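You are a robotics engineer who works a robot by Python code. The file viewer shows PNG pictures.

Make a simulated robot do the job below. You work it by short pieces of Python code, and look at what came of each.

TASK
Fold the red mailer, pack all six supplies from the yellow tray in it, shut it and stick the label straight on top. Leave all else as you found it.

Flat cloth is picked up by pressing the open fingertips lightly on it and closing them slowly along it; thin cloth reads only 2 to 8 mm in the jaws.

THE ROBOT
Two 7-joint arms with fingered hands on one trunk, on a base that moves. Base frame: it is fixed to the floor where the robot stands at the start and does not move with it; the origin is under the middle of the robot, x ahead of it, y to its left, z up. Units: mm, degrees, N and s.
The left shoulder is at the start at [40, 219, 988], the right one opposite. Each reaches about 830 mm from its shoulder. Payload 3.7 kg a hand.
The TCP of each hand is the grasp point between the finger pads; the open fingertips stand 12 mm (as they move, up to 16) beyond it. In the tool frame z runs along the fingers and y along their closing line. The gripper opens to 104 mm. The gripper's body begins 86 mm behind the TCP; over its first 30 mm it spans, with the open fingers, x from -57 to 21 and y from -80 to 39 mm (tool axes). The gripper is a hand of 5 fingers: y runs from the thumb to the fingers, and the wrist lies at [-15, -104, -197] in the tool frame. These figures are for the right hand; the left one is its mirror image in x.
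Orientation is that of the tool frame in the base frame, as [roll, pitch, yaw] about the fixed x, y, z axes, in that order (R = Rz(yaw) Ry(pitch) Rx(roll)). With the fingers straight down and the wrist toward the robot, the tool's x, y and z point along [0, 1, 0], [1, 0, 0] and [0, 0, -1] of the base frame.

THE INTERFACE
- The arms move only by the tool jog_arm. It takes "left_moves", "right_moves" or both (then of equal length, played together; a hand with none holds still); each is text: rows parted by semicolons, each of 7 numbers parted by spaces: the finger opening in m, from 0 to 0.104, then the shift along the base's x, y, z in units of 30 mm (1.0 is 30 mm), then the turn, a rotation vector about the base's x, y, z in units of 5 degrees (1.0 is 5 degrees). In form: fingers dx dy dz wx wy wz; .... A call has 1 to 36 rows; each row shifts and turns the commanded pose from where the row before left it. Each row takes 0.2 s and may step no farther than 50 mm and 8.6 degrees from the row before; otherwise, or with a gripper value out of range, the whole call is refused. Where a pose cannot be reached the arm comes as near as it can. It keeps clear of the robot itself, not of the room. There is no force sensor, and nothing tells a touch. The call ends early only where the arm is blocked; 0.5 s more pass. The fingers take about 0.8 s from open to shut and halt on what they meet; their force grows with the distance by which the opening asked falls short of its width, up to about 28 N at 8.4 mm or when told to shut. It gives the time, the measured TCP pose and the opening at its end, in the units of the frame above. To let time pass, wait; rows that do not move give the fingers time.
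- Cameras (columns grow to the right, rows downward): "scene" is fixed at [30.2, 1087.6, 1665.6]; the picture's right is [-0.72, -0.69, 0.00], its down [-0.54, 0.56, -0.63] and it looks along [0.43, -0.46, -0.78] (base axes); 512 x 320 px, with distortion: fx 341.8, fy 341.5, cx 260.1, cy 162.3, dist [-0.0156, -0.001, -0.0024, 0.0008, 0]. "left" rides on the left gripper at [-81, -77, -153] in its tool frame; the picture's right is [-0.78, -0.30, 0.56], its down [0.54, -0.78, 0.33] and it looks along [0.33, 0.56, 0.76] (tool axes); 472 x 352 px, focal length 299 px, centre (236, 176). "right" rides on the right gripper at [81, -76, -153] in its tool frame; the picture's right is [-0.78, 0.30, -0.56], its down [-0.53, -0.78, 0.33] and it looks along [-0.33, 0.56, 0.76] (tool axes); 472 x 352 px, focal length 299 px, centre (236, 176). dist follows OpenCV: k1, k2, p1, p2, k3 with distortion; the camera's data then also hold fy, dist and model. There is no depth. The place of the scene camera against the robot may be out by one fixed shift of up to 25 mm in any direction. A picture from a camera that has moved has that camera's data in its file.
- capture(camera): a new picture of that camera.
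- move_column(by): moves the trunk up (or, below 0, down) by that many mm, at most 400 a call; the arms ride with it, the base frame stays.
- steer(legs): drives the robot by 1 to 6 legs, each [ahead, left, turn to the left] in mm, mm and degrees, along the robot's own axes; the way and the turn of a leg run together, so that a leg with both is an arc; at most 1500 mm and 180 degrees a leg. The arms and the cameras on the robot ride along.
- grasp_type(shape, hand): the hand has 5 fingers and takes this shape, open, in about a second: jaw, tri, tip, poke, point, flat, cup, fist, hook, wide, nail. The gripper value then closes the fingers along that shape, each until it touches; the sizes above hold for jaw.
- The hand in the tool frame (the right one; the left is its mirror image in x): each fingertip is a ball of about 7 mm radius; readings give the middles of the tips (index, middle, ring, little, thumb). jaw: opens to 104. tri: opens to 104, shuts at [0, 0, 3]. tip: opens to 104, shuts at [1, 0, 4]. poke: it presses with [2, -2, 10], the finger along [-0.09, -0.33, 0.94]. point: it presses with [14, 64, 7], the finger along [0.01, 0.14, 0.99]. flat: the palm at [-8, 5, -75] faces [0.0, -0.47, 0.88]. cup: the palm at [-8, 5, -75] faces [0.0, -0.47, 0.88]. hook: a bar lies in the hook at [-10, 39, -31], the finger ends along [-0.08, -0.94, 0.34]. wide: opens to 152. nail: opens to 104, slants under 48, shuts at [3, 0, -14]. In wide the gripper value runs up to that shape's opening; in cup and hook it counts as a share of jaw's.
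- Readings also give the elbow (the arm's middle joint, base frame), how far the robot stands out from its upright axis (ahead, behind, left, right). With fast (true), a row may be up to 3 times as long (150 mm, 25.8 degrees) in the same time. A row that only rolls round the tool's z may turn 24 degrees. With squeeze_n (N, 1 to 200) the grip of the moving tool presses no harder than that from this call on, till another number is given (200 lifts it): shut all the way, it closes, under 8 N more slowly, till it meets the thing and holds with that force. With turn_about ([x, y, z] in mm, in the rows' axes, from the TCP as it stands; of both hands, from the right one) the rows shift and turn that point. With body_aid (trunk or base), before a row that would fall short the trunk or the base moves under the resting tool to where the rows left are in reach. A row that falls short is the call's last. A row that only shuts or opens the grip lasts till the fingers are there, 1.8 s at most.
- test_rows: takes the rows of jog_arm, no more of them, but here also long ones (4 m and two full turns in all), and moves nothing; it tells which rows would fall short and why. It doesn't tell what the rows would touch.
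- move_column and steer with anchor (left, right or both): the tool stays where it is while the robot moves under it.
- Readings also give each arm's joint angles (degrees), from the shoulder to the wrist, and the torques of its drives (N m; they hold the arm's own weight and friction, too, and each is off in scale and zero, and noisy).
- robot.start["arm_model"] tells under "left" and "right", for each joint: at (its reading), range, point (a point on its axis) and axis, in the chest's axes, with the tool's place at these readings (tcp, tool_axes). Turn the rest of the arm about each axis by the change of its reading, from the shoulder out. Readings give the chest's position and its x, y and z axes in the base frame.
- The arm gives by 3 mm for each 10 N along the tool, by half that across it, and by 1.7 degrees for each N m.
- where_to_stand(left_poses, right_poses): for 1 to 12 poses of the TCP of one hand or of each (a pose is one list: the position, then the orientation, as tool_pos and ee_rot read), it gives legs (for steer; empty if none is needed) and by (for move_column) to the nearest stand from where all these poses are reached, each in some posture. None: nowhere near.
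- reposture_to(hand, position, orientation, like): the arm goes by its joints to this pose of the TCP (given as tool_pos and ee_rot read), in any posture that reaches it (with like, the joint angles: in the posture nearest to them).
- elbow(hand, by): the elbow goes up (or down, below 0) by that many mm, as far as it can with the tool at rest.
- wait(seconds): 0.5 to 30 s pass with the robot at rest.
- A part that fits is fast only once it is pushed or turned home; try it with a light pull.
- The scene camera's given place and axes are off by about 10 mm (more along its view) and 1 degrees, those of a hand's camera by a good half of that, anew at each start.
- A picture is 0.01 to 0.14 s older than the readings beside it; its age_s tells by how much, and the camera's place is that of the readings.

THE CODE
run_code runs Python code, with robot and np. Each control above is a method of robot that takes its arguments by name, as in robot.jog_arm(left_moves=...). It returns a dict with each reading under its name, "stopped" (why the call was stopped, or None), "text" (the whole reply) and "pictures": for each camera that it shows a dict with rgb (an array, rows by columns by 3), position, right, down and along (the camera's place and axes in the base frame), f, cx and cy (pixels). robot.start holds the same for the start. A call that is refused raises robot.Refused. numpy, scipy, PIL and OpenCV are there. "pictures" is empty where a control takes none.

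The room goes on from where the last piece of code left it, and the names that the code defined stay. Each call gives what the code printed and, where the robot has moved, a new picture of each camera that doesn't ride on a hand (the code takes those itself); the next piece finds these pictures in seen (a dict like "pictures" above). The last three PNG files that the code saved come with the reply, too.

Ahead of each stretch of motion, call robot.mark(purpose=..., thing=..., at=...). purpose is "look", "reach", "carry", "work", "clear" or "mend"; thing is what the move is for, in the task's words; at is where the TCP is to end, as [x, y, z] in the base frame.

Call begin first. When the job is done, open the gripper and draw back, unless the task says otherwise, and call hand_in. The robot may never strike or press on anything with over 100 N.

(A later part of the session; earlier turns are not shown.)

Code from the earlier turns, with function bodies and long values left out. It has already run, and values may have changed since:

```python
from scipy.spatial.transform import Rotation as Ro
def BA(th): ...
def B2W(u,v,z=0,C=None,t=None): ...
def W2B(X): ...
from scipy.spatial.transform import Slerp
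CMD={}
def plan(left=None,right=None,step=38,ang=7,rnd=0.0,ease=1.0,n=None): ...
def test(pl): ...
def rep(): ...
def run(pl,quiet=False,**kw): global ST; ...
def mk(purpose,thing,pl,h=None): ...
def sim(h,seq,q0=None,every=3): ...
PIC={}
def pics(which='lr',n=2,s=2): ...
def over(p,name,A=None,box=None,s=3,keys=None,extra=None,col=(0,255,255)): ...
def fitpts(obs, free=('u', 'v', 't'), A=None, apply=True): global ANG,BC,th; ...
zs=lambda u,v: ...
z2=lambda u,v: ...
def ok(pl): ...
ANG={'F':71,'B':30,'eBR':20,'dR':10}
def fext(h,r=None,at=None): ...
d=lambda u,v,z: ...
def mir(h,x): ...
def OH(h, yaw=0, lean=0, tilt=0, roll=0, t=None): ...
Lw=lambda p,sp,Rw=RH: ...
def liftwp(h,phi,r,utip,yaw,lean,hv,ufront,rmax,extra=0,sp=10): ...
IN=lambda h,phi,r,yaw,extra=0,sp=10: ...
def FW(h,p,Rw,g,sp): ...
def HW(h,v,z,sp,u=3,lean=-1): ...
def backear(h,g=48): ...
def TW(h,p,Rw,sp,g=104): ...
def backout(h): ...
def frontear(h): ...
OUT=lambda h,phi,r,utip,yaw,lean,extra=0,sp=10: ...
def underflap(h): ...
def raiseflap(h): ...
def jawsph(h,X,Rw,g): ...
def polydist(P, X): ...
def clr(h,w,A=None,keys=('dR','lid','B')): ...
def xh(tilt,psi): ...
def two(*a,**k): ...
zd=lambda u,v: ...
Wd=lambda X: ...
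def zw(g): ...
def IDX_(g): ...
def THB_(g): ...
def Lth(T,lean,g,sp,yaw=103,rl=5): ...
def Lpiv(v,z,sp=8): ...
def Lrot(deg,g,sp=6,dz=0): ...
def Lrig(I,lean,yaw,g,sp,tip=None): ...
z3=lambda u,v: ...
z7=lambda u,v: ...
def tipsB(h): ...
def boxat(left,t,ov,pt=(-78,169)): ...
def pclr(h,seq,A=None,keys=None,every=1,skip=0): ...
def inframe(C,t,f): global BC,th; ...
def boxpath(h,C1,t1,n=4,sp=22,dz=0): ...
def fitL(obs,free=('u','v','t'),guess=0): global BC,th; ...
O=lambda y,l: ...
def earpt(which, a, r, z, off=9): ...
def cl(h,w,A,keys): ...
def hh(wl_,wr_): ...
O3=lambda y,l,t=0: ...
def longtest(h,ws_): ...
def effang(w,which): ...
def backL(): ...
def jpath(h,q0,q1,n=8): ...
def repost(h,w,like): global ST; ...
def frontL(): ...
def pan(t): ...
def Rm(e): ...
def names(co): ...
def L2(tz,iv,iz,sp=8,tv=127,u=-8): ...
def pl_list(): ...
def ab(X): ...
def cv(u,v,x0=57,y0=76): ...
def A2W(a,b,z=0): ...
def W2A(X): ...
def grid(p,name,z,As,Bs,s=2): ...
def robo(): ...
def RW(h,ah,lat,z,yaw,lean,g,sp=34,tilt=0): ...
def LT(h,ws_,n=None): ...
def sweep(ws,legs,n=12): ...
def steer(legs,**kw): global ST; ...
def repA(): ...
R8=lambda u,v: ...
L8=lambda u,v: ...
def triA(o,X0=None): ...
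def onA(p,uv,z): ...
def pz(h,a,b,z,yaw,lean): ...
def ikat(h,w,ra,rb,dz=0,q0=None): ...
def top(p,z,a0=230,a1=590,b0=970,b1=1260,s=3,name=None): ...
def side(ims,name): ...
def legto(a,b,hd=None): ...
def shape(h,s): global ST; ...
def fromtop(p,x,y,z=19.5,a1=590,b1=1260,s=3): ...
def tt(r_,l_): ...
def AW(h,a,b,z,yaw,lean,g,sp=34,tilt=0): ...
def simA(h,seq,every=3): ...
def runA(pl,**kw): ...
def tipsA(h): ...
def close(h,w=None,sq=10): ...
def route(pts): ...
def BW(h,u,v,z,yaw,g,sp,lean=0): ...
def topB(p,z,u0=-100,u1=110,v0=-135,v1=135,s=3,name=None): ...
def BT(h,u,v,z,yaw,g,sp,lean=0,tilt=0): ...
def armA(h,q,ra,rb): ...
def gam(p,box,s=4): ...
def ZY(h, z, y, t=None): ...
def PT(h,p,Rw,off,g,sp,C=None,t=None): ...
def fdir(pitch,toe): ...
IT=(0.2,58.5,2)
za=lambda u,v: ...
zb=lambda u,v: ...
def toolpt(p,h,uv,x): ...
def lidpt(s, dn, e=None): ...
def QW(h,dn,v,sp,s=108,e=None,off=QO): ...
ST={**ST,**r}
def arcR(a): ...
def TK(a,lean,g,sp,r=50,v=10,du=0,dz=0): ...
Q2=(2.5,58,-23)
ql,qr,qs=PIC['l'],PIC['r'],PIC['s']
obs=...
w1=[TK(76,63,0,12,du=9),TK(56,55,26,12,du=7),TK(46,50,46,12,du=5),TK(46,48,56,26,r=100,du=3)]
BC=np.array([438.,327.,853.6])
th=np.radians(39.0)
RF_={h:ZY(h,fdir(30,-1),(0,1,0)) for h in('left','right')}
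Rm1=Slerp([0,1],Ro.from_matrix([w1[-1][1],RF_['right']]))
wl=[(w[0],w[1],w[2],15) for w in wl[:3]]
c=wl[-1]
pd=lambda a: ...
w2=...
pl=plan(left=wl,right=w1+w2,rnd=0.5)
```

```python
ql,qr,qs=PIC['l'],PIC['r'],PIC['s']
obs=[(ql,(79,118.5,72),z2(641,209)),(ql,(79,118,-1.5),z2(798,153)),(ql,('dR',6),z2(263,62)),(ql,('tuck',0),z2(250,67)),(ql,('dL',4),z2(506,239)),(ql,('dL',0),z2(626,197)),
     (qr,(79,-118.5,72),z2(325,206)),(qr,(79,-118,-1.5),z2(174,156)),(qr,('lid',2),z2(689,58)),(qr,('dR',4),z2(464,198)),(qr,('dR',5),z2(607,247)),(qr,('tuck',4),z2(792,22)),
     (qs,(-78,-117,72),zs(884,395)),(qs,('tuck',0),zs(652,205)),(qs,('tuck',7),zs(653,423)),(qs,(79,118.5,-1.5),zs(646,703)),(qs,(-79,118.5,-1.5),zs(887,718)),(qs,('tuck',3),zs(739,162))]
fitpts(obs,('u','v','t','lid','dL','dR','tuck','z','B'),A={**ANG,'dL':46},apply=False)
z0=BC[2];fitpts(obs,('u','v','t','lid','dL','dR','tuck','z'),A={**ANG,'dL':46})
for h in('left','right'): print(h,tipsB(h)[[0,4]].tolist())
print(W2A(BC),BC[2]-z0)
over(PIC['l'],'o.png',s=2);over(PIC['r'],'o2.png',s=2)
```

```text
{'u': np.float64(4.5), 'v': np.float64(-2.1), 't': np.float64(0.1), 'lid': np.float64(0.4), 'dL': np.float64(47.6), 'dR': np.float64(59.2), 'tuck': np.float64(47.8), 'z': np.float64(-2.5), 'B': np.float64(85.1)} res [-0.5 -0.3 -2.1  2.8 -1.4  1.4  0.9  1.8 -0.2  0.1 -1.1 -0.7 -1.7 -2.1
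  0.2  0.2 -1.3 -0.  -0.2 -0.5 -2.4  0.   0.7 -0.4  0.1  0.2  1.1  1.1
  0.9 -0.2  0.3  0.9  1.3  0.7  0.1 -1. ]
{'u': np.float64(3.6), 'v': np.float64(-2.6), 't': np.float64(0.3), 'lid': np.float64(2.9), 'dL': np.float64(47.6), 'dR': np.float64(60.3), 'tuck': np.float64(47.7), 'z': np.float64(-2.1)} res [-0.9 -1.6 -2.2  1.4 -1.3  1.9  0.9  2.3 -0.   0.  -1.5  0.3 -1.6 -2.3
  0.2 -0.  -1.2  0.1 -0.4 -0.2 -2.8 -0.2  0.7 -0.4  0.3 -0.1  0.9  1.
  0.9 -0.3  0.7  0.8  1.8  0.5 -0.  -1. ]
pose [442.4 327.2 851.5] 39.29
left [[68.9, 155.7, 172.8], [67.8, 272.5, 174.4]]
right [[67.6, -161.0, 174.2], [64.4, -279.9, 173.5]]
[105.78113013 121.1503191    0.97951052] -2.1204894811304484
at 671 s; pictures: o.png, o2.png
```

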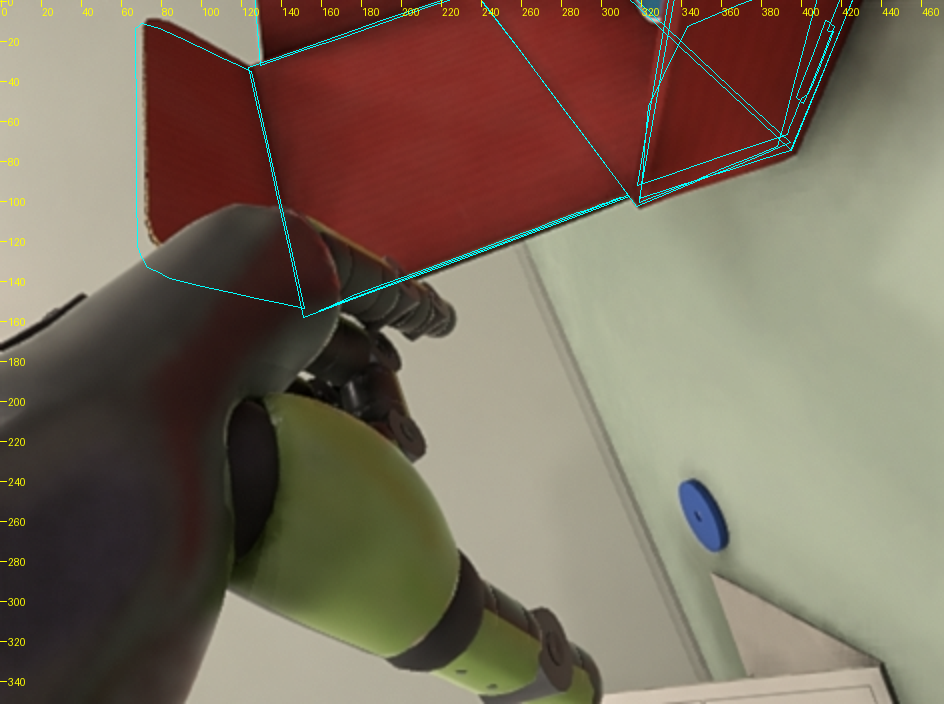

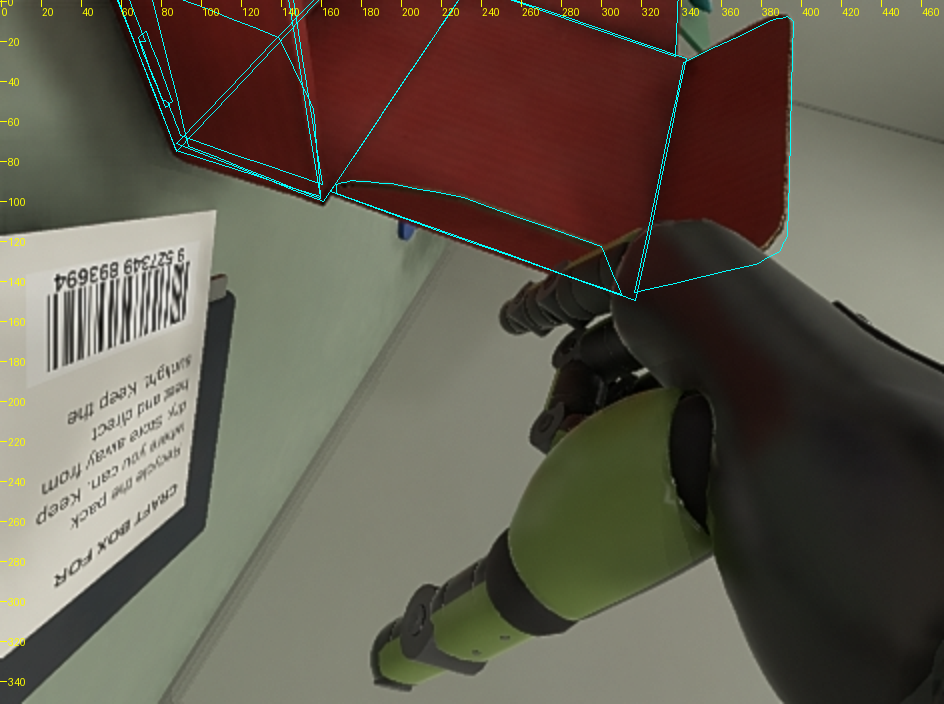

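```python
F0=(BC.copy(),th);F1=(A2W(112,175,BC[2]-850.5),np.radians(25.0))
QQ={'left':(2.3,58.3,-21),'right':(3.5,56,-30)}
def QF(h,dn,v,sp,f,s=112,e=None,off=None,pitch=30):
    C=F0[0]+(F1[0]-F0[0])*f;t=F0[1]+(F1[1]-F0[1])*f;u,z=lidpt(s,dn,e)
    return PT(h,(u,-v,z),ZY(h,fdir(pitch,-1),(0,1,0),t),QQ[h] if off is None else off,104,sp,C,t)
ar=lambda a,x=0:(61.5*np.sin(np.radians(a)),107+61.5*np.cos(np.radians(a))+x)
wl=[QF('left',46,151,2.2,0),QF('left',*ar(62,-1),8,0)]+[QF('left',*ar(a,-1),10,f) for a,f in((70,.33),(77,.66),(84,1))]+[QF('left',61.3,106.5,4,1)]
wr=[QF('right',53,141,10,0),QF('right',*ar(70,-1),7,0)]+[QF('right',*ar(a,-1),10,f) for a,f in((77,.33),(82,.66),(87,1))]+[QF('right',61.3,107.5,3,1)]
def timed(h,ws,rows_):
    # give each leg a fixed number of rows so that both hands stay in step
    out=[];p=CMD[h][0]
    for w,n in zip(ws,rows_): out.append((w[0],w[1],w[2],max(np.linalg.norm(w[0]-p),1e-3)/n));p=w[0]
    return out
rows_=[2.5,2,2.3,2.3,2.3,2.5]
pl=plan(left=timed('left',wl,rows_),right=timed('right',wr,rows_),rnd=0.3)
sim('left',pl['left'],every=4);q=sim('right',pl['right'],every=4)
for h in('left','right'):
    w=pl[h][-1];X=w[0]+w[1]@mir(h,IT);print(h,((X-F1[0])@BA(F1[1])).round(1))
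lo=[QF('right',61.3,107.5,20,1,e=e)[:3] for e in (85,70,55,42,30)]
sim('right',lo,q0=q,every=1)
test(pl)
```

```text
0 [ 80  57 -80 116  38 -41 -18] e0 elb [-202.  591.  273.] wr [-99. 317. 288.]
   4 [ 72  53 -70 116  37 -49 -20] e0 elb [-193.  573.  244.] wr [-107.  297.  290.]
   8 [ 71  54 -67 107  55 -38 -42] e0 elb [-198.  579.  243.] wr [-61. 323. 290.]
   12 [ 69  53 -64  99  74 -35 -65] e0 elb [-195.  574.  237.] wr [-25. 340. 291.]
   14 [ 68  52 -61  99  72 -37 -65] e0 elb [-194.  570.  231.] wr [-26. 337. 291.]
   0 [  94   45 -100   61  -24   43   38] e0 elb [-395. -294.  311.] wr [-103. -315.  287.]
   4 [ 83  45 -80  67 -47  42  53] e0 elb [-397. -295.  275.] wr [-104. -285.  287.]
   8 [ 82  49 -81  84 -71  30  82] e0 elb [-415. -306.  273.] wr [-132. -228.  287.]
   12 [  78   48  -76   94 -103   30  114] e0 elb [-415. -304.  258.] wr [-149. -182.  287.]
   14 [  74   47  -70   94 -104   33  113] e0 elb [-413. -300.  244.] wr [-149. -181.  287.]
left [ 51.6 106.6 176.5]
right [  60.  -105.5  173. ]
   0 [  70   49  -66   99 -109   34  116] e0 elb [-426. -304.  230.] wr [-166. -176.  277.]
   1 [  61   51  -60  104 -115   35  119] e0 elb [-446. -306.  205.] wr [-190. -170.  255.]
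   2 [  51   50  -52  108 -120   36  118] e0 elb [-463. -300.  173.] wr [-208. -166.  227.]
   3 [  41   48  -45  109 -123   38  114] e0 elb [-477. -287.  140.] wr [-218. -163.  200.]
   4 [  34   44  -39  108 -124   38  108] e0 elb [-487. -271.  112.] wr [-221. -162.  174.]
TEST 15 every row is in reach
left fingertips at the last pose, as now bent (base frame): [[429.0, 500.0, 1028.0], [368.0, 538.0, 1061.0], [367.0, 541.0, 1079.0], [366.0, 542.0, 1092.0], [378.0, 604.0, 1030.0]]
right fingertips at the last pose, as now bent (base frame): [[526.0, 308.0, 1024.0], [517.0, 237.0, 1057.0], [519.0, 234.0, 1075.0], [519.0, 233.0, 1088.0], [574.0, 201.0, 1025.0]]
at 674 s; pictures: scene
```

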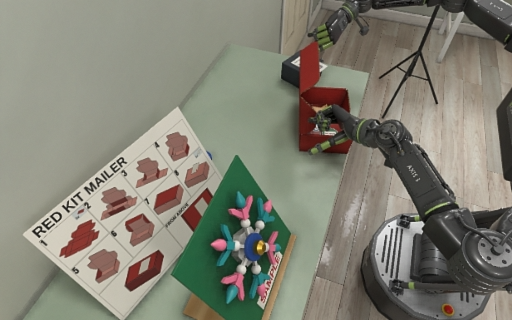

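```python
wl[-1]=QF('left',61.3,107.5,4,1);wr[-1]=QF('right',61.3,109.5,3,1)
pl=plan(left=timed('left',wl,rows_),right=timed('right',wr,rows_),rnd=0.3)
ok(pl);mk('work','mailer dust flaps',pl,'right');run(pl,quiet=True)
BC,th=F1[0].copy(),F1[1];rep()
print(fext('left').round(1),fext('right').round(1),ST['left_fingertips'][0],ST['right_fingertips'][0])
pics('lrs');ANG.update(dL=97,dR=97)
over(PIC['l'],'o.png',s=2);over(PIC['r'],'o2.png',s=2)
```

```text
left tip tcpB [ 50.7 167.2 177.1] err [ 1.5  1.1 -1. ] [-0.   0.1  0. ] w 98.8 idx [ 52.8 109.5 175.4] thb [ 51.  226.2 176.4] q [  96   54 -100   98   79  -19  -56] elb [-337.  460.  319.]
right tip tcpB [  56.9 -165.7  173.8] err [-0.7  0.2 -0.8] [-0.4  0.2  0.4] w 92.5 idx [  60.2 -107.9  172. ] thb [  58.4 -226.8  172.8] q [ 116   42 -132   94  -13    1   50] elb [-331. -425.  399.]
[-0.4  2.6  1.1] [ 5.4  3.5 -3.2] [-0.5, 57.7, 1.8] [-0.6, 57.8, 3.0]
at 681 s; pictures: scene, scene.png, o.png, o2.png
```

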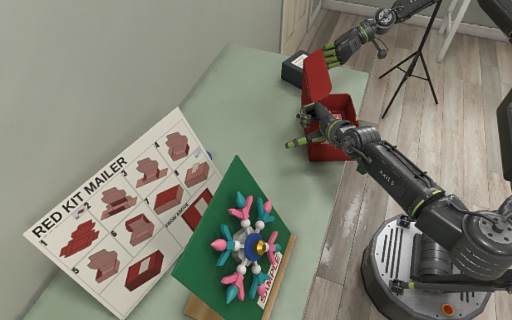

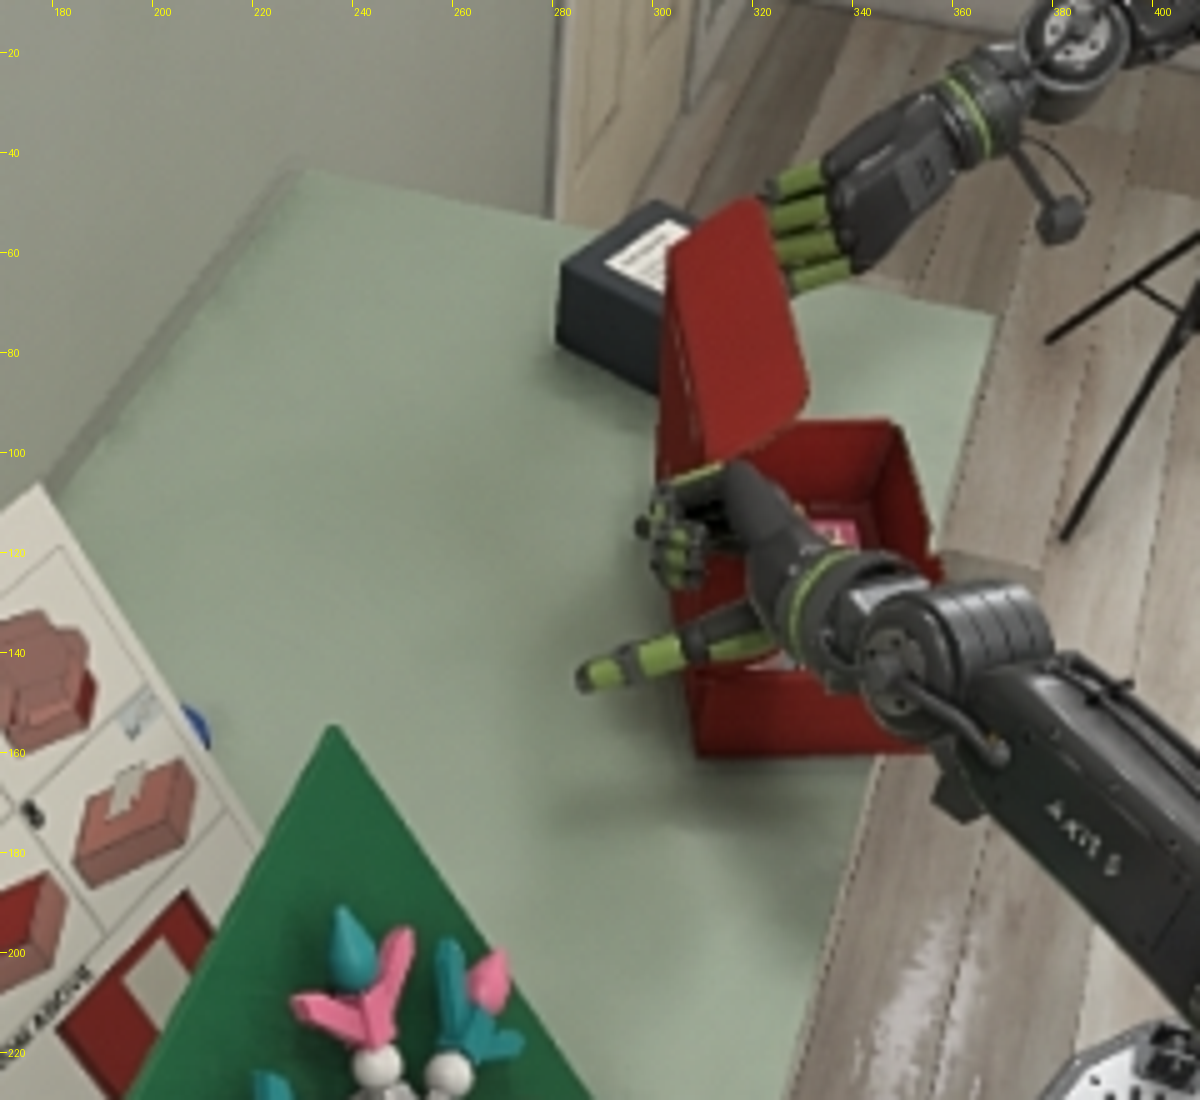

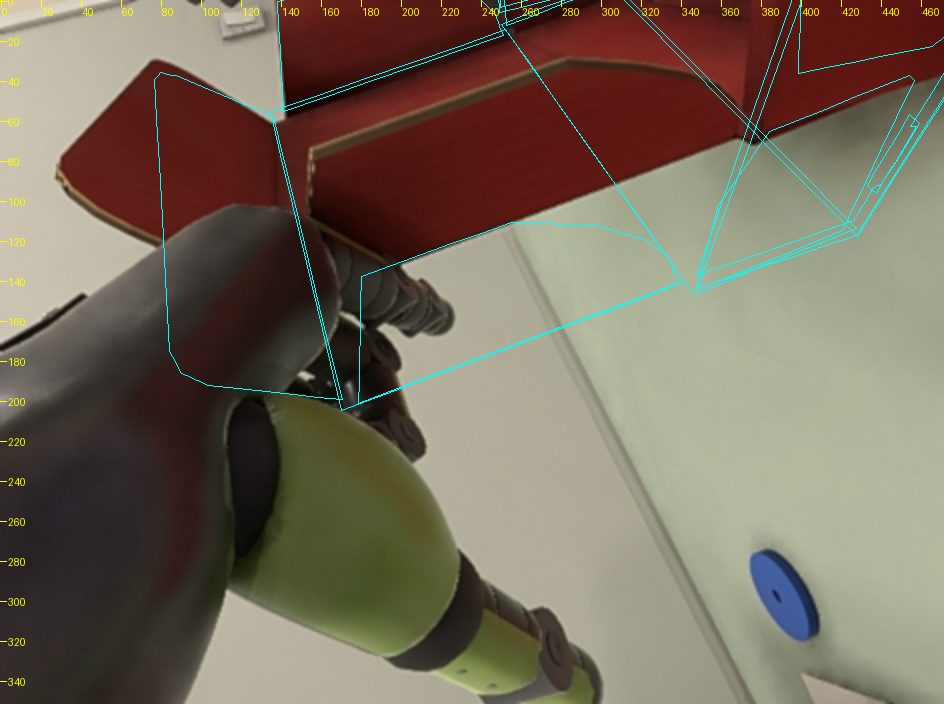

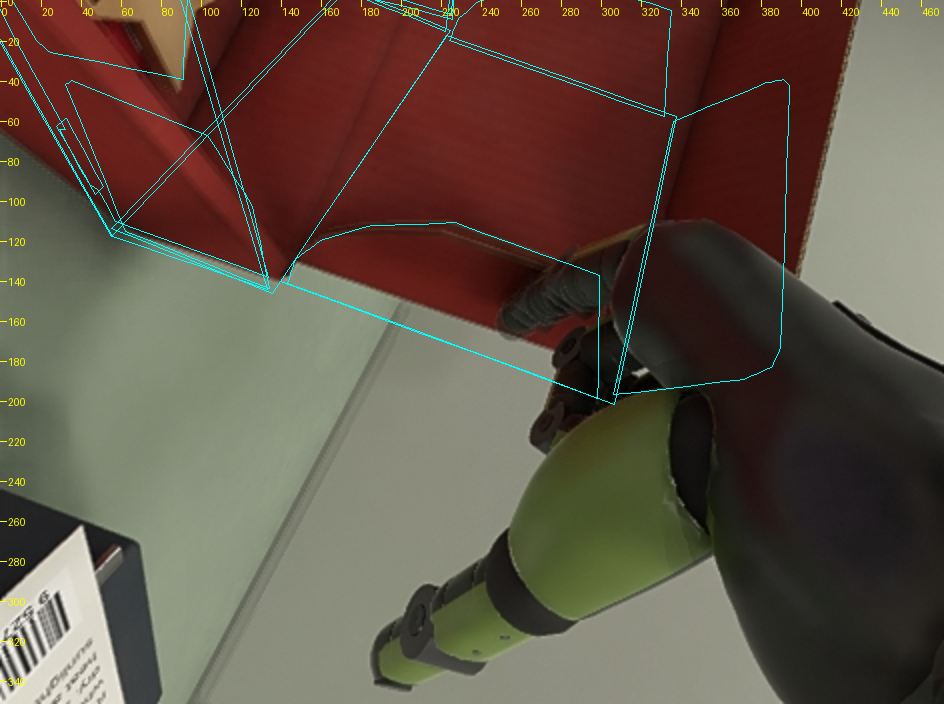

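```python
ql,qr,qs=PIC['l'],PIC['r'],PIC['s']
obs=[(ql,(79,118.5,72),z2(752,146)),(ql,('dR',6),z2(284,121)),(ql,('dL',4),z2(569,62)),(ql,('dL',5),z2(311,153)),(ql,('dL',0),z2(738,137)),(ql,('tuck',3),z2(152,62)),
     (qr,(79,-118.5,72),z2(283,281)),(qr,(79,-118,-1.5),z2(110,222)),(qr,('dR',4),z2(444,232)),(qr,('dR',0),z2(297,261)),
     (qs,(-78,-117,72),zs(893,421)),(qs,('tuck',0),zs(668,253)),(qs,('tuck',7),zs(708,460)),(qs,(79,118.5,-1.5),zs(696,758)),(qs,('tuck',3),zs(756,200)),(qs,('tuck',4),zs(809,388))]
BC=A2W(90,170,BC[2]-850.5);th=np.radians(45)
fitpts(obs,('u','v','t','lid','dL','dR','tuck','B'),A={**ANG,'dL':90,'dR':70},apply=False)
fitpts(obs,('u','v','t','lid','dL','dR','tuck'),A={**ANG,'dL':90,'dR':70})
for h in('left','right'): print(h,tipsB(h)[[0,4]].tolist())
print(W2A(BC),[W2A(B2W(u,v)).round().tolist() for u,v in((-78,118),(-78,-118),(78,118))])
over(PIC['l'],'o.png',s=2);over(PIC['r'],'o2.png',s=2);over(PIC['s'],'o3.png',box=(250,20,410,190),s=6)
```

```text
{'u': np.float64(-14.4), 'v': np.float64(-12.6), 't': np.float64(-0.7), 'lid': np.float64(2.6), 'dL': np.float64(51.7), 'dR': np.float64(96.1), 'tuck': np.float64(49.0), 'B': np.float64(83.9)} res [ 0.3 -6.3  0.  -0.3 -7.   2.   0.9 -0.7 -7.1  0.  -2.  -0.2  0.4 -0.3
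  9.6  3.5  1.6  0.4  1.9 -0.9  0.7  0.6  0.8  0.1  0.1  3.7 -1.   0.7
  1.  -0.2 -0.7  1.2]
{'u': np.float64(-15.3), 'v': np.float64(-12.7), 't': np.float64(-0.6), 'lid': np.float64(3.6), 'dL': np.float64(51.5), 'dR': np.float64(96.4), 'tuck': np.float64(49.0)} res [ 0.4 -8.   0.1 -0.2 -6.5  2.1  1.4 -0.9 -7.   0.1 -1.7 -0.2  0.1 -0.5
  9.1  3.2  1.3  0.3  1.9 -0.7  0.8  0.6  0.7  0.1  0.2  3.7 -0.7  0.7
  1.  -0.2 -0.7  1.2]
pose [406.5 345.8 851.5] 44.37
left [[123.7, 95.7, 175.4], [160.6, 206.3, 176.4]]
right [[58.5, -111.9, 172.0], [17.3, -223.5, 172.8]]
[ 80.38110493 152.5856476    0.97951052] [[-34.0, 236.0, 1.0], [49.0, 15.0, 1.0], [112.0, 290.0, 1.0]]
at 681 s; pictures: o.png, o2.png, o3.png
```

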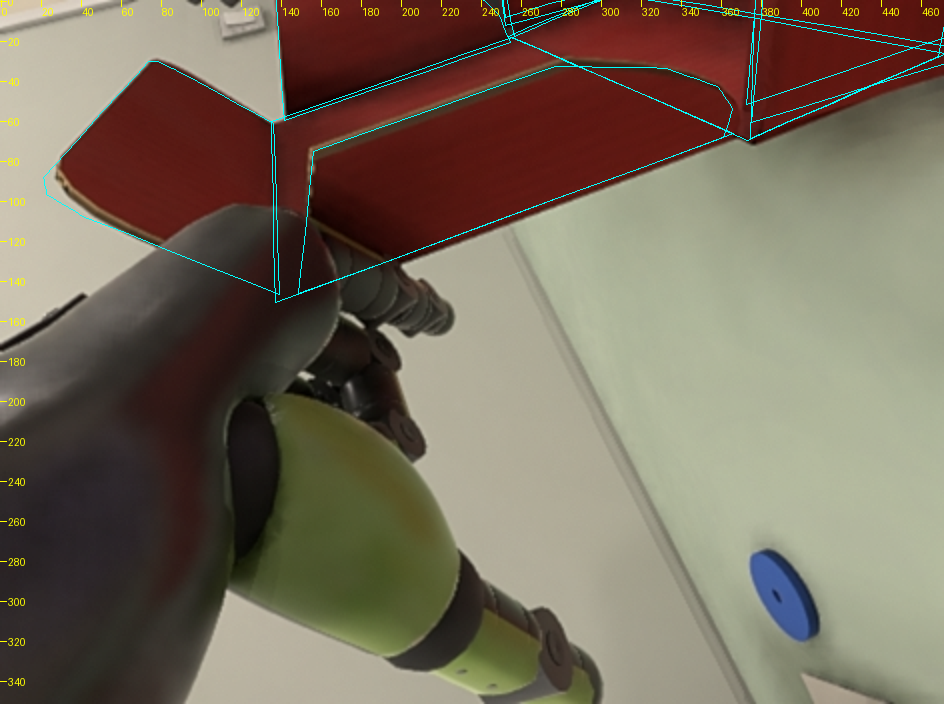

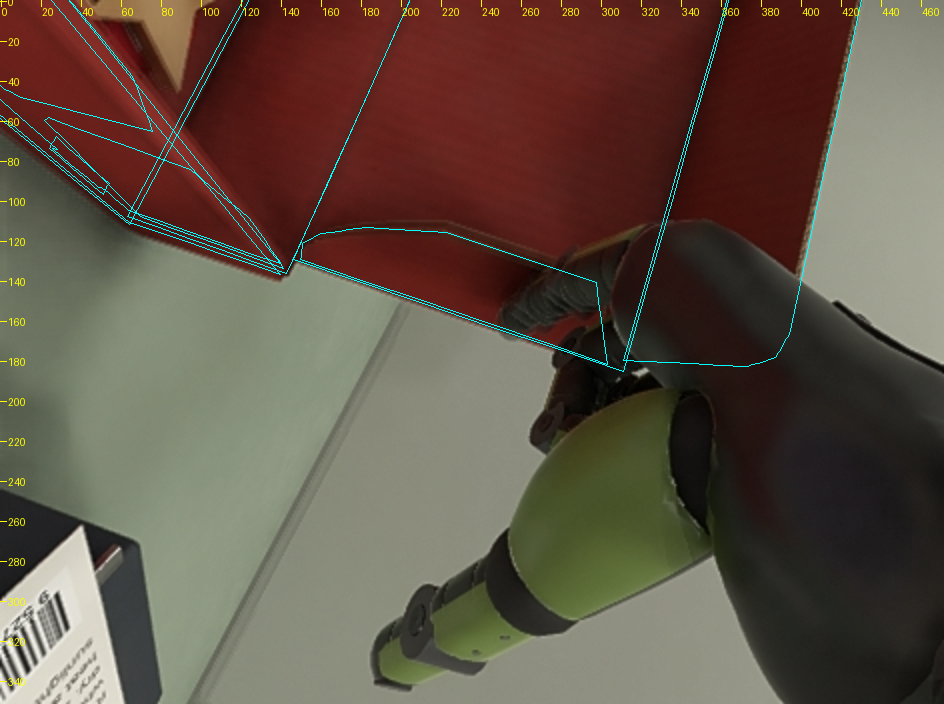

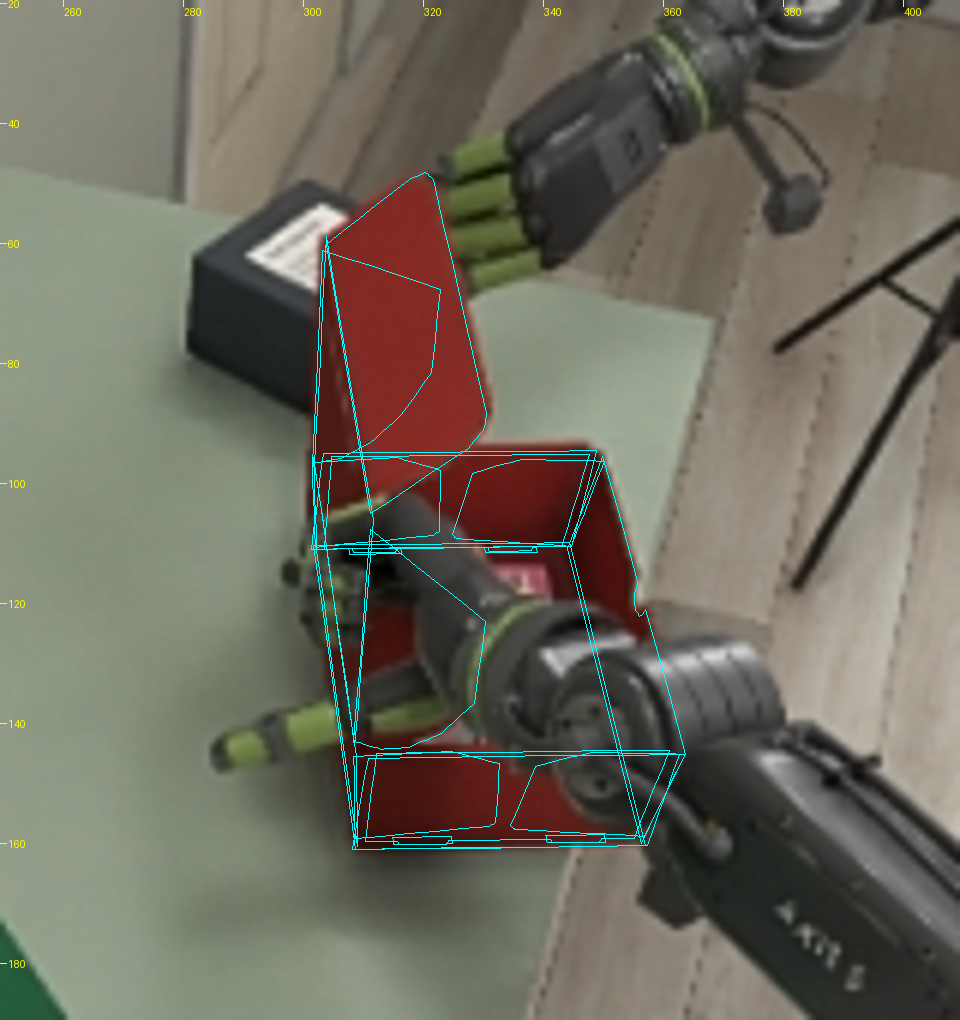

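```python
F0=(BC.copy(),th);F1=(A2W(110,157,BC[2]-850.5),np.radians(25.0))
cr_,cl_=CMD['right'],CMD['left']
ANG.update(dR=60,dL=48)
uS,zS=lidpt(100,0)
def TF(h,p,phi,sp,pitch=32,F=None):
    C,t=F if F else (BC,th);return PT(h,p,ZY(h,fdir(pitch,phi),(-np.sin(np.radians(phi)),np.cos(np.radians(phi)),0),t),IT,104,sp,C,t)
wr=[(cr_[0]+d(2,-24,0),cr_[1],104,14),(cr_[0]+d(8,-52,0),cr_[1],104,16),TF('right',(uS-14,-175,zS),26,12,F=F1)]
c=wr[-1];wr.append((c[0]+[0,0,.1],c[1],104,0.1/9))
RLp=OH('left',90,0,-35)
sl=Slerp([0,1],Ro.from_matrix([cl_[1],RLp]))
def LP(p,f,sp): Rw=sl(f).as_matrix();return (B2W(*p)-Rw@mir('left',IT),Rw,104,sp)
wl=[(cl_[0]+[0,0,.1],cl_[1],104,0.1/3),LP((130,122,176),0,16),LP((95,180,174),0.1,32),LP((10,190,160),0.35,40),LP((-95,150,115),0.7,42),LP((-114,20,70),1,40),LP((-99,-24,53),1,18)]
pl=plan(left=wl,right=wr,rnd=0.5)
pclr('left',pl['left'],skip=5);pclr('right',pl['right'],skip=3);print([hh(a,b) for a,b in zip(pl['left'],pl['right'])][::3])
sim('left',pl['left'],every=4);sim('right',pl['right'],every=5)
ok(pl)
```

```text
left 20 {'F': (-4, 19), 'lid': (24, 5), 'tuck': (32, 5), 'eFL': (12, 18), 'oL': (16, 18), 'iL': (20, 18), 'dL': (17, 5)}
right 20 {'dR': (0, 3)}
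[194, 237, 325, 362, 337, 256, 207]
   0 [ 88  55 -89  99  77 -24 -58] e0 elb [-126.  556.  294.] wr [ 17. 301. 291.]
   4 [ 74  57 -71  99  80 -31 -68] e0 elb [-136.  567.  256.] wr [ 22. 322. 290.]
   8 [ 64  73 -62 120  73 -35 -52] e0 elb [-200.  639.  264.] wr [-61. 382. 294.]
   12 [ 55  66 -61 144  41 -60  -6] e14 elb [-183.  614.  227.] wr [-186.  324.  269.]
   13 [ 56  56 -64 144  36 -69  -1] e6 elb [-156.  572.  202.] wr [-202.  289.  262.]
   16 [ 63  32 -76 131  28 -79  11] e0 elb [-112.  448.  177.] wr [-213.  180.  240.]
   19 [ 65  26 -80 122  27 -75  12] e0 elb [-107.  413.  180.] wr [-201.  139.  225.]
   0 [ 116   42 -131   93  -15    2   52] e0 elb [-415. -285.  395.] wr [-152. -213.  287.]
   5 [ 87  49 -87  75 -50  34  62] e0 elb [-427. -306.  289.] wr [-134. -299.  288.]
   10 [ 82  37 -70  43 -45  70  36] e0 elb [-372. -274.  268.] wr [ -98. -377.  288.]
   15 [ 81  37 -69  43 -46  70  37] e0 elb [-372. -273.  266.] wr [ -98. -377.  288.]
   19 [ 81  37 -68  43 -46  70  37] e0 elb [-372. -273.  266.] wr [ -98. -377.  288.]
Traceback (most recent call last):
  File "code285", line 17, in <module>
    ok(pl)
    ~~^^^^
  File "code51", line 8, in ok
    r=robot.test_rows(**{h+'_moves':rows(h,s[:36]) for h,s in pl.items()});assert 'every row' in r['text'],r['text'][:600]
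                                                                                  ^^^^^^^^^^^^^^^^^^^^^^^^
AssertionError: left hand would fall short: row 13 (row 13: joint 4 at its end (1 is at the shoulder); short by 9.0 mm and 1.0 degrees; another posture of the arm reaches the last pose; with body_aid the robot looks for a place from which the rows are in reach)
left fingertips at the last pose, as now bent (base frame): [[354.0, 260.0, 905.0], [295.0, 291.0, 950.0], [299.0, 299.0, 966.0], [302.0, 303.0, 978.0], [271.0, 345.0, 905.0]]
right fingertips at the last pose, as now bent (base frame): [[582.0, 231.0, 1019.0], [600.0, 168.0, 1055.0], [604.0, 167.0, 1073.0], [604.0, 166.0, 1086.0], [667.0, 161.0, 1021.
at 683 s; pictures: scene
```

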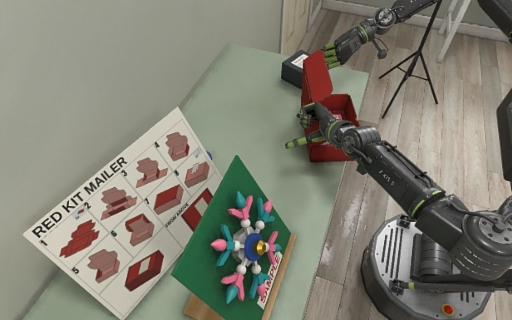

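```python
wl=[(cl_[0]+[0,0,.1],cl_[1],104,0.1/3),LP((130,122,176),0,16),LP((95,180,174),0.1,32),LP((15,180,162),0.45,40),LP((-50,85,130),0.85,42),LP((-113,0,98),1,38),LP((-104,-22,66),1,22),LP((-99,-24,53),1,14)]
pl=plan(left=wl,right=wr,rnd=0.45)
pclr('left',pl['left'],skip=5,keys=['lid','tuck','dL','oL','iL']);sim('left',pl['left'],every=4)
ok(pl)
robot.mark(purpose='mend',thing='mailer',at=[float(x) for x in pl['left'][-1][0].round()]);run(pl)
pics('lrs')
over(PIC['r'],'o2.png',s=2);over(PIC['s'],'o3.png',box=(250,20,410,190),s=6)
```

```text
left 19 {'lid': (26, 5), 'tuck': (34, 5), 'dL': (16, 9), 'oL': (19, 18), 'iL': (21, 18)}
   0 [ 88  55 -89  99  77 -24 -58] e0 elb [-126.  556.  294.] wr [ 17. 301. 291.]
   4 [ 74  57 -71  99  80 -31 -69] e0 elb [-137.  567.  257.] wr [ 23. 323. 290.]
   8 [ 66  72 -62 121  70 -38 -46] e0 elb [-194.  634.  263.] wr [-66. 372. 300.]
   12 [ 67  48 -67 133  44 -70  -2] e0 elb [-123.  527.  220.] wr [-161.  245.  291.]
   16 [ 71  27 -82 125  31 -76  16] e0 elb [-97. 416. 208.] wr [-208.  147.  247.]
   18 [ 68  26 -83 122  28 -74  15] e0 elb [-101.  413.  194.] wr [-201.  139.  225.]
t 690.2
left tip tcpB [-99.6  34.9  58. ] err [0.3 0.4 3.3] [-0.  -0.2 -0.1] w 102.1 idx [-98.2 -22.8  55.2] thb [-99.   93.9  56.6] q [ 83  26 -98 122  31 -67  28] elb [-88. 407. 259.]
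right tip tcpB [  49.4 -256.3  171. ] err [ 1.5 -1.5 -0.2] [ 0.3 -0.2 -0.1] w 95.4 idx [  45.4 -200.9  169. ] thb [  58.1 -316.8  168.7] q [  95   37 -109   43  -10   64   25] elb [-374. -270.  319.]
at 693 s; pictures: scene, scene.png, o2.png, o3.png
```

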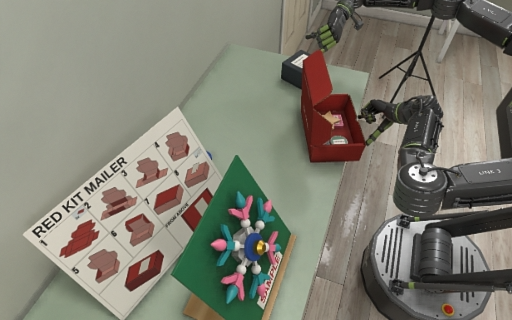

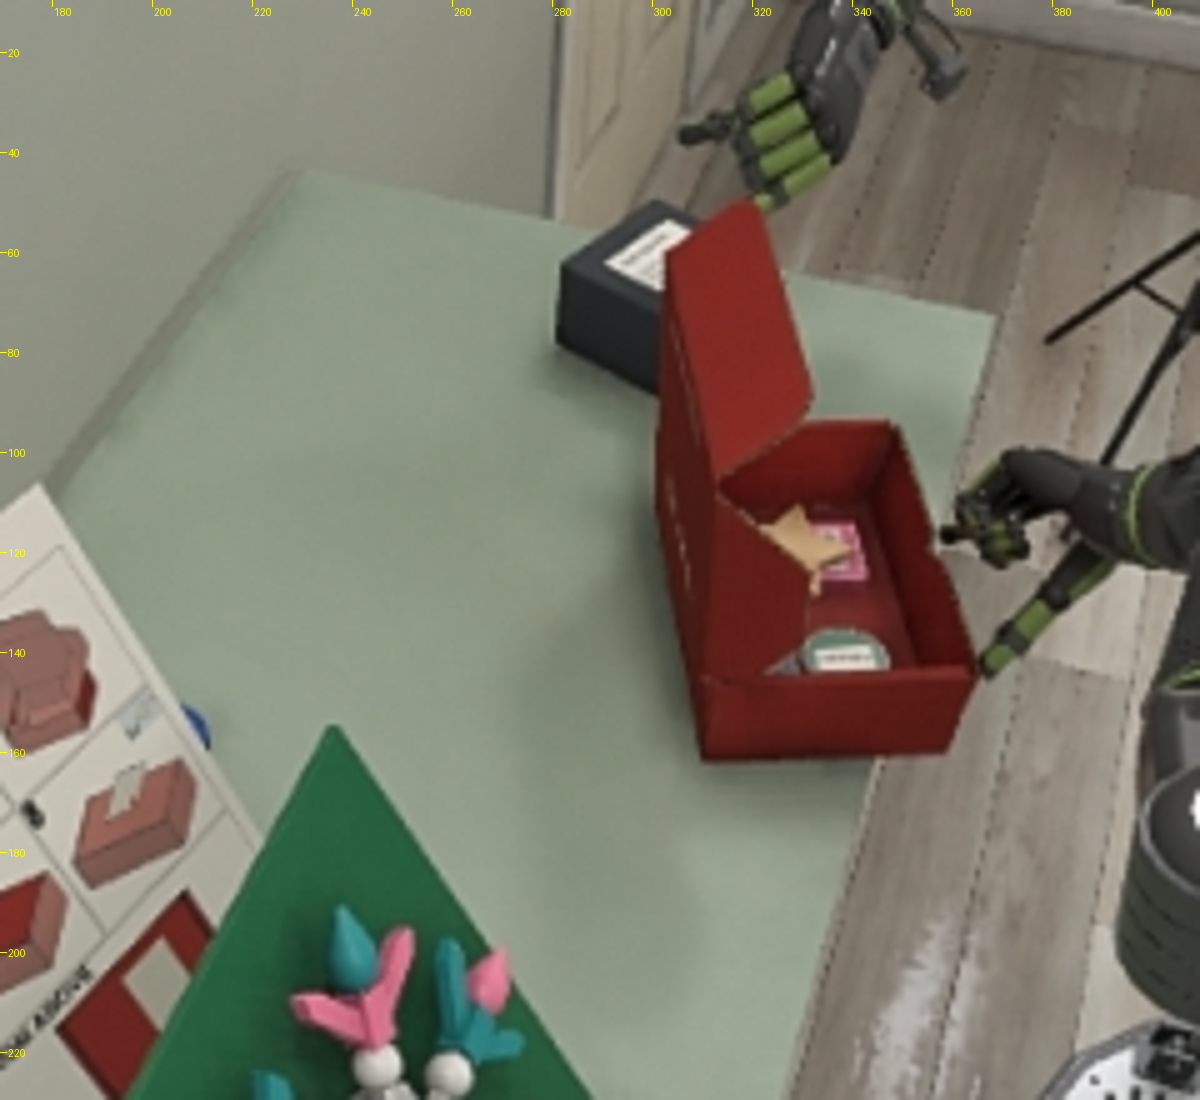

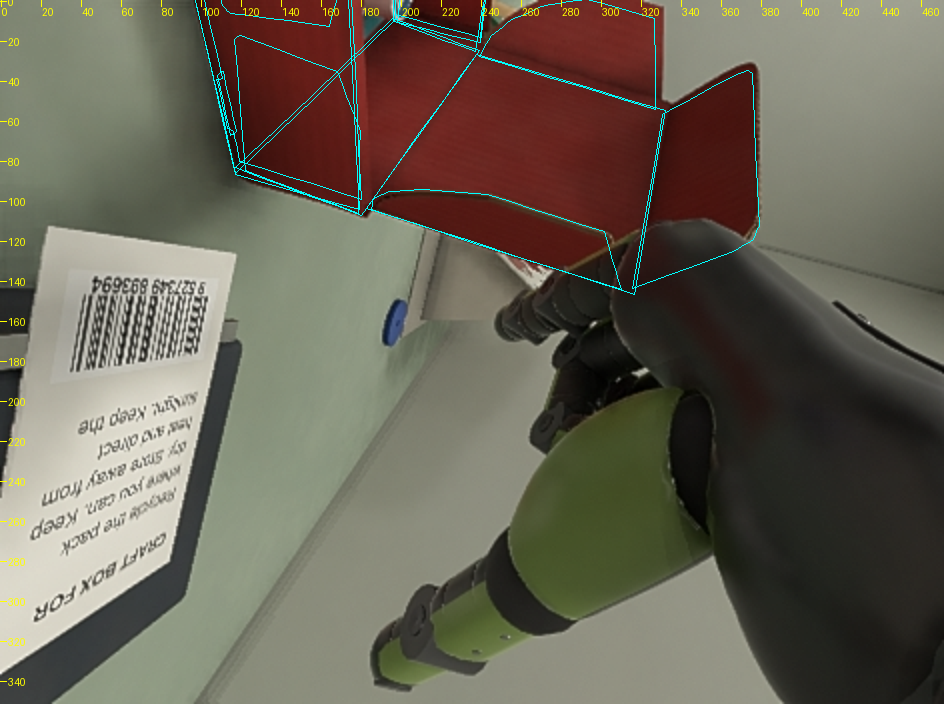

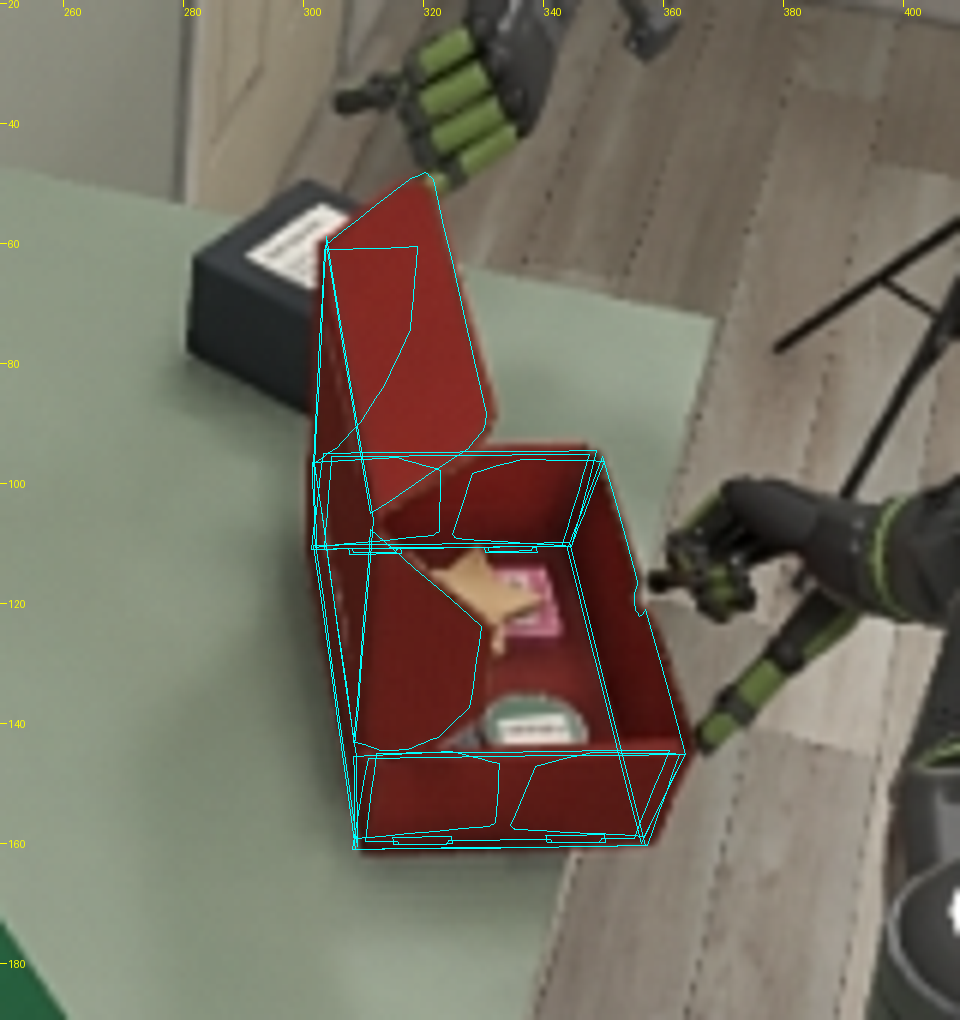

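```python
wl=[]
for s in np.linspace(0,1,6):
    C=F0[0]+(F1[0]-F0[0])*s;t=F0[1]+(F1[1]-F0[1])*s
    wl.append((B2W(-91.5,35,55,C,t),OH('left',90,0,-35,t=t),104,5 if s==0 else 9))
pl=plan(left=wl,rnd=0.4,ease=1.5)
ok(pl);robot.mark(purpose='mend',thing='mailer',at=[float(x) for x in pl['left'][-1][0].round()]);run(pl,quiet=True)
BC,th=F1[0].copy(),F1[1]
wS=TF('left',(uS-14,-183,zS),36,30)
sl=Slerp([0,1],Ro.from_matrix([CMD['left'][1],wS[1]]))
wl=[LP((-108,-22,66),0,14),LP((-105,25,110),0.15,36),LP((-35,150,150),0.6,42),LP((35,190,168),0.9,36),wS]
pl=plan(left=wl,rnd=0.5)
pclr('left',pl['left'],skip=2,keys=['lid','tuck','dL','oL','iL']);sim('left',pl['left'],every=4)
ok(pl);mk('reach','mailer dust flaps',pl);run(pl)
pics('lrs')
over(PIC['l'],'o.png',s=2);over(PIC['r'],'o2.png',s=2)
```

```text
left 12 {'dL': (22, 9), 'oL': (18, 2), 'iL': (23, 2)}
   0 [ 82  40 -95 115  51 -41 -10] e0 elb [-281.  419.  267.] wr [-198.  140.  229.]
   4 [ 74  57 -75 114  86 -40 -59] e0 elb [-347.  484.  256.] wr [-172.  250.  278.]
   8 [  59   44  -35   73  109  -74 -120] e0 elb [-321.  440.  195.] wr [-48. 390. 289.]
   11 [  78   24  -29   24   99  -92 -150] e0 elb [-244.  349.  259.] wr [ 41. 409. 288.]
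t 701.3
left tip tcpB [110.2 232.1 170.7] err [ 1.4  0.9 -0.4] [-0.  -0.1 -0. ] w 102.1 idx [ 78.3 184.  168.6] thb [146.8 278.6 169.6] q [  85   29  -70   25  137  -84 -154] elb [-254.  369.  281.]
right tip tcpB [ 100.6 -226.9  171.1] err [ 0.7  1.4 -0.1] [ 0.3 -0.1 -0.2] w 95.4 idx [  78.5 -175.9  169. ] thb [ 128.9 -281.1  168.9] q [  96   37 -109   43  -10   64   25] elb [-292. -383.  320.]
at 703 s; pictures: scene, scene.png, o.png, o2.png
```

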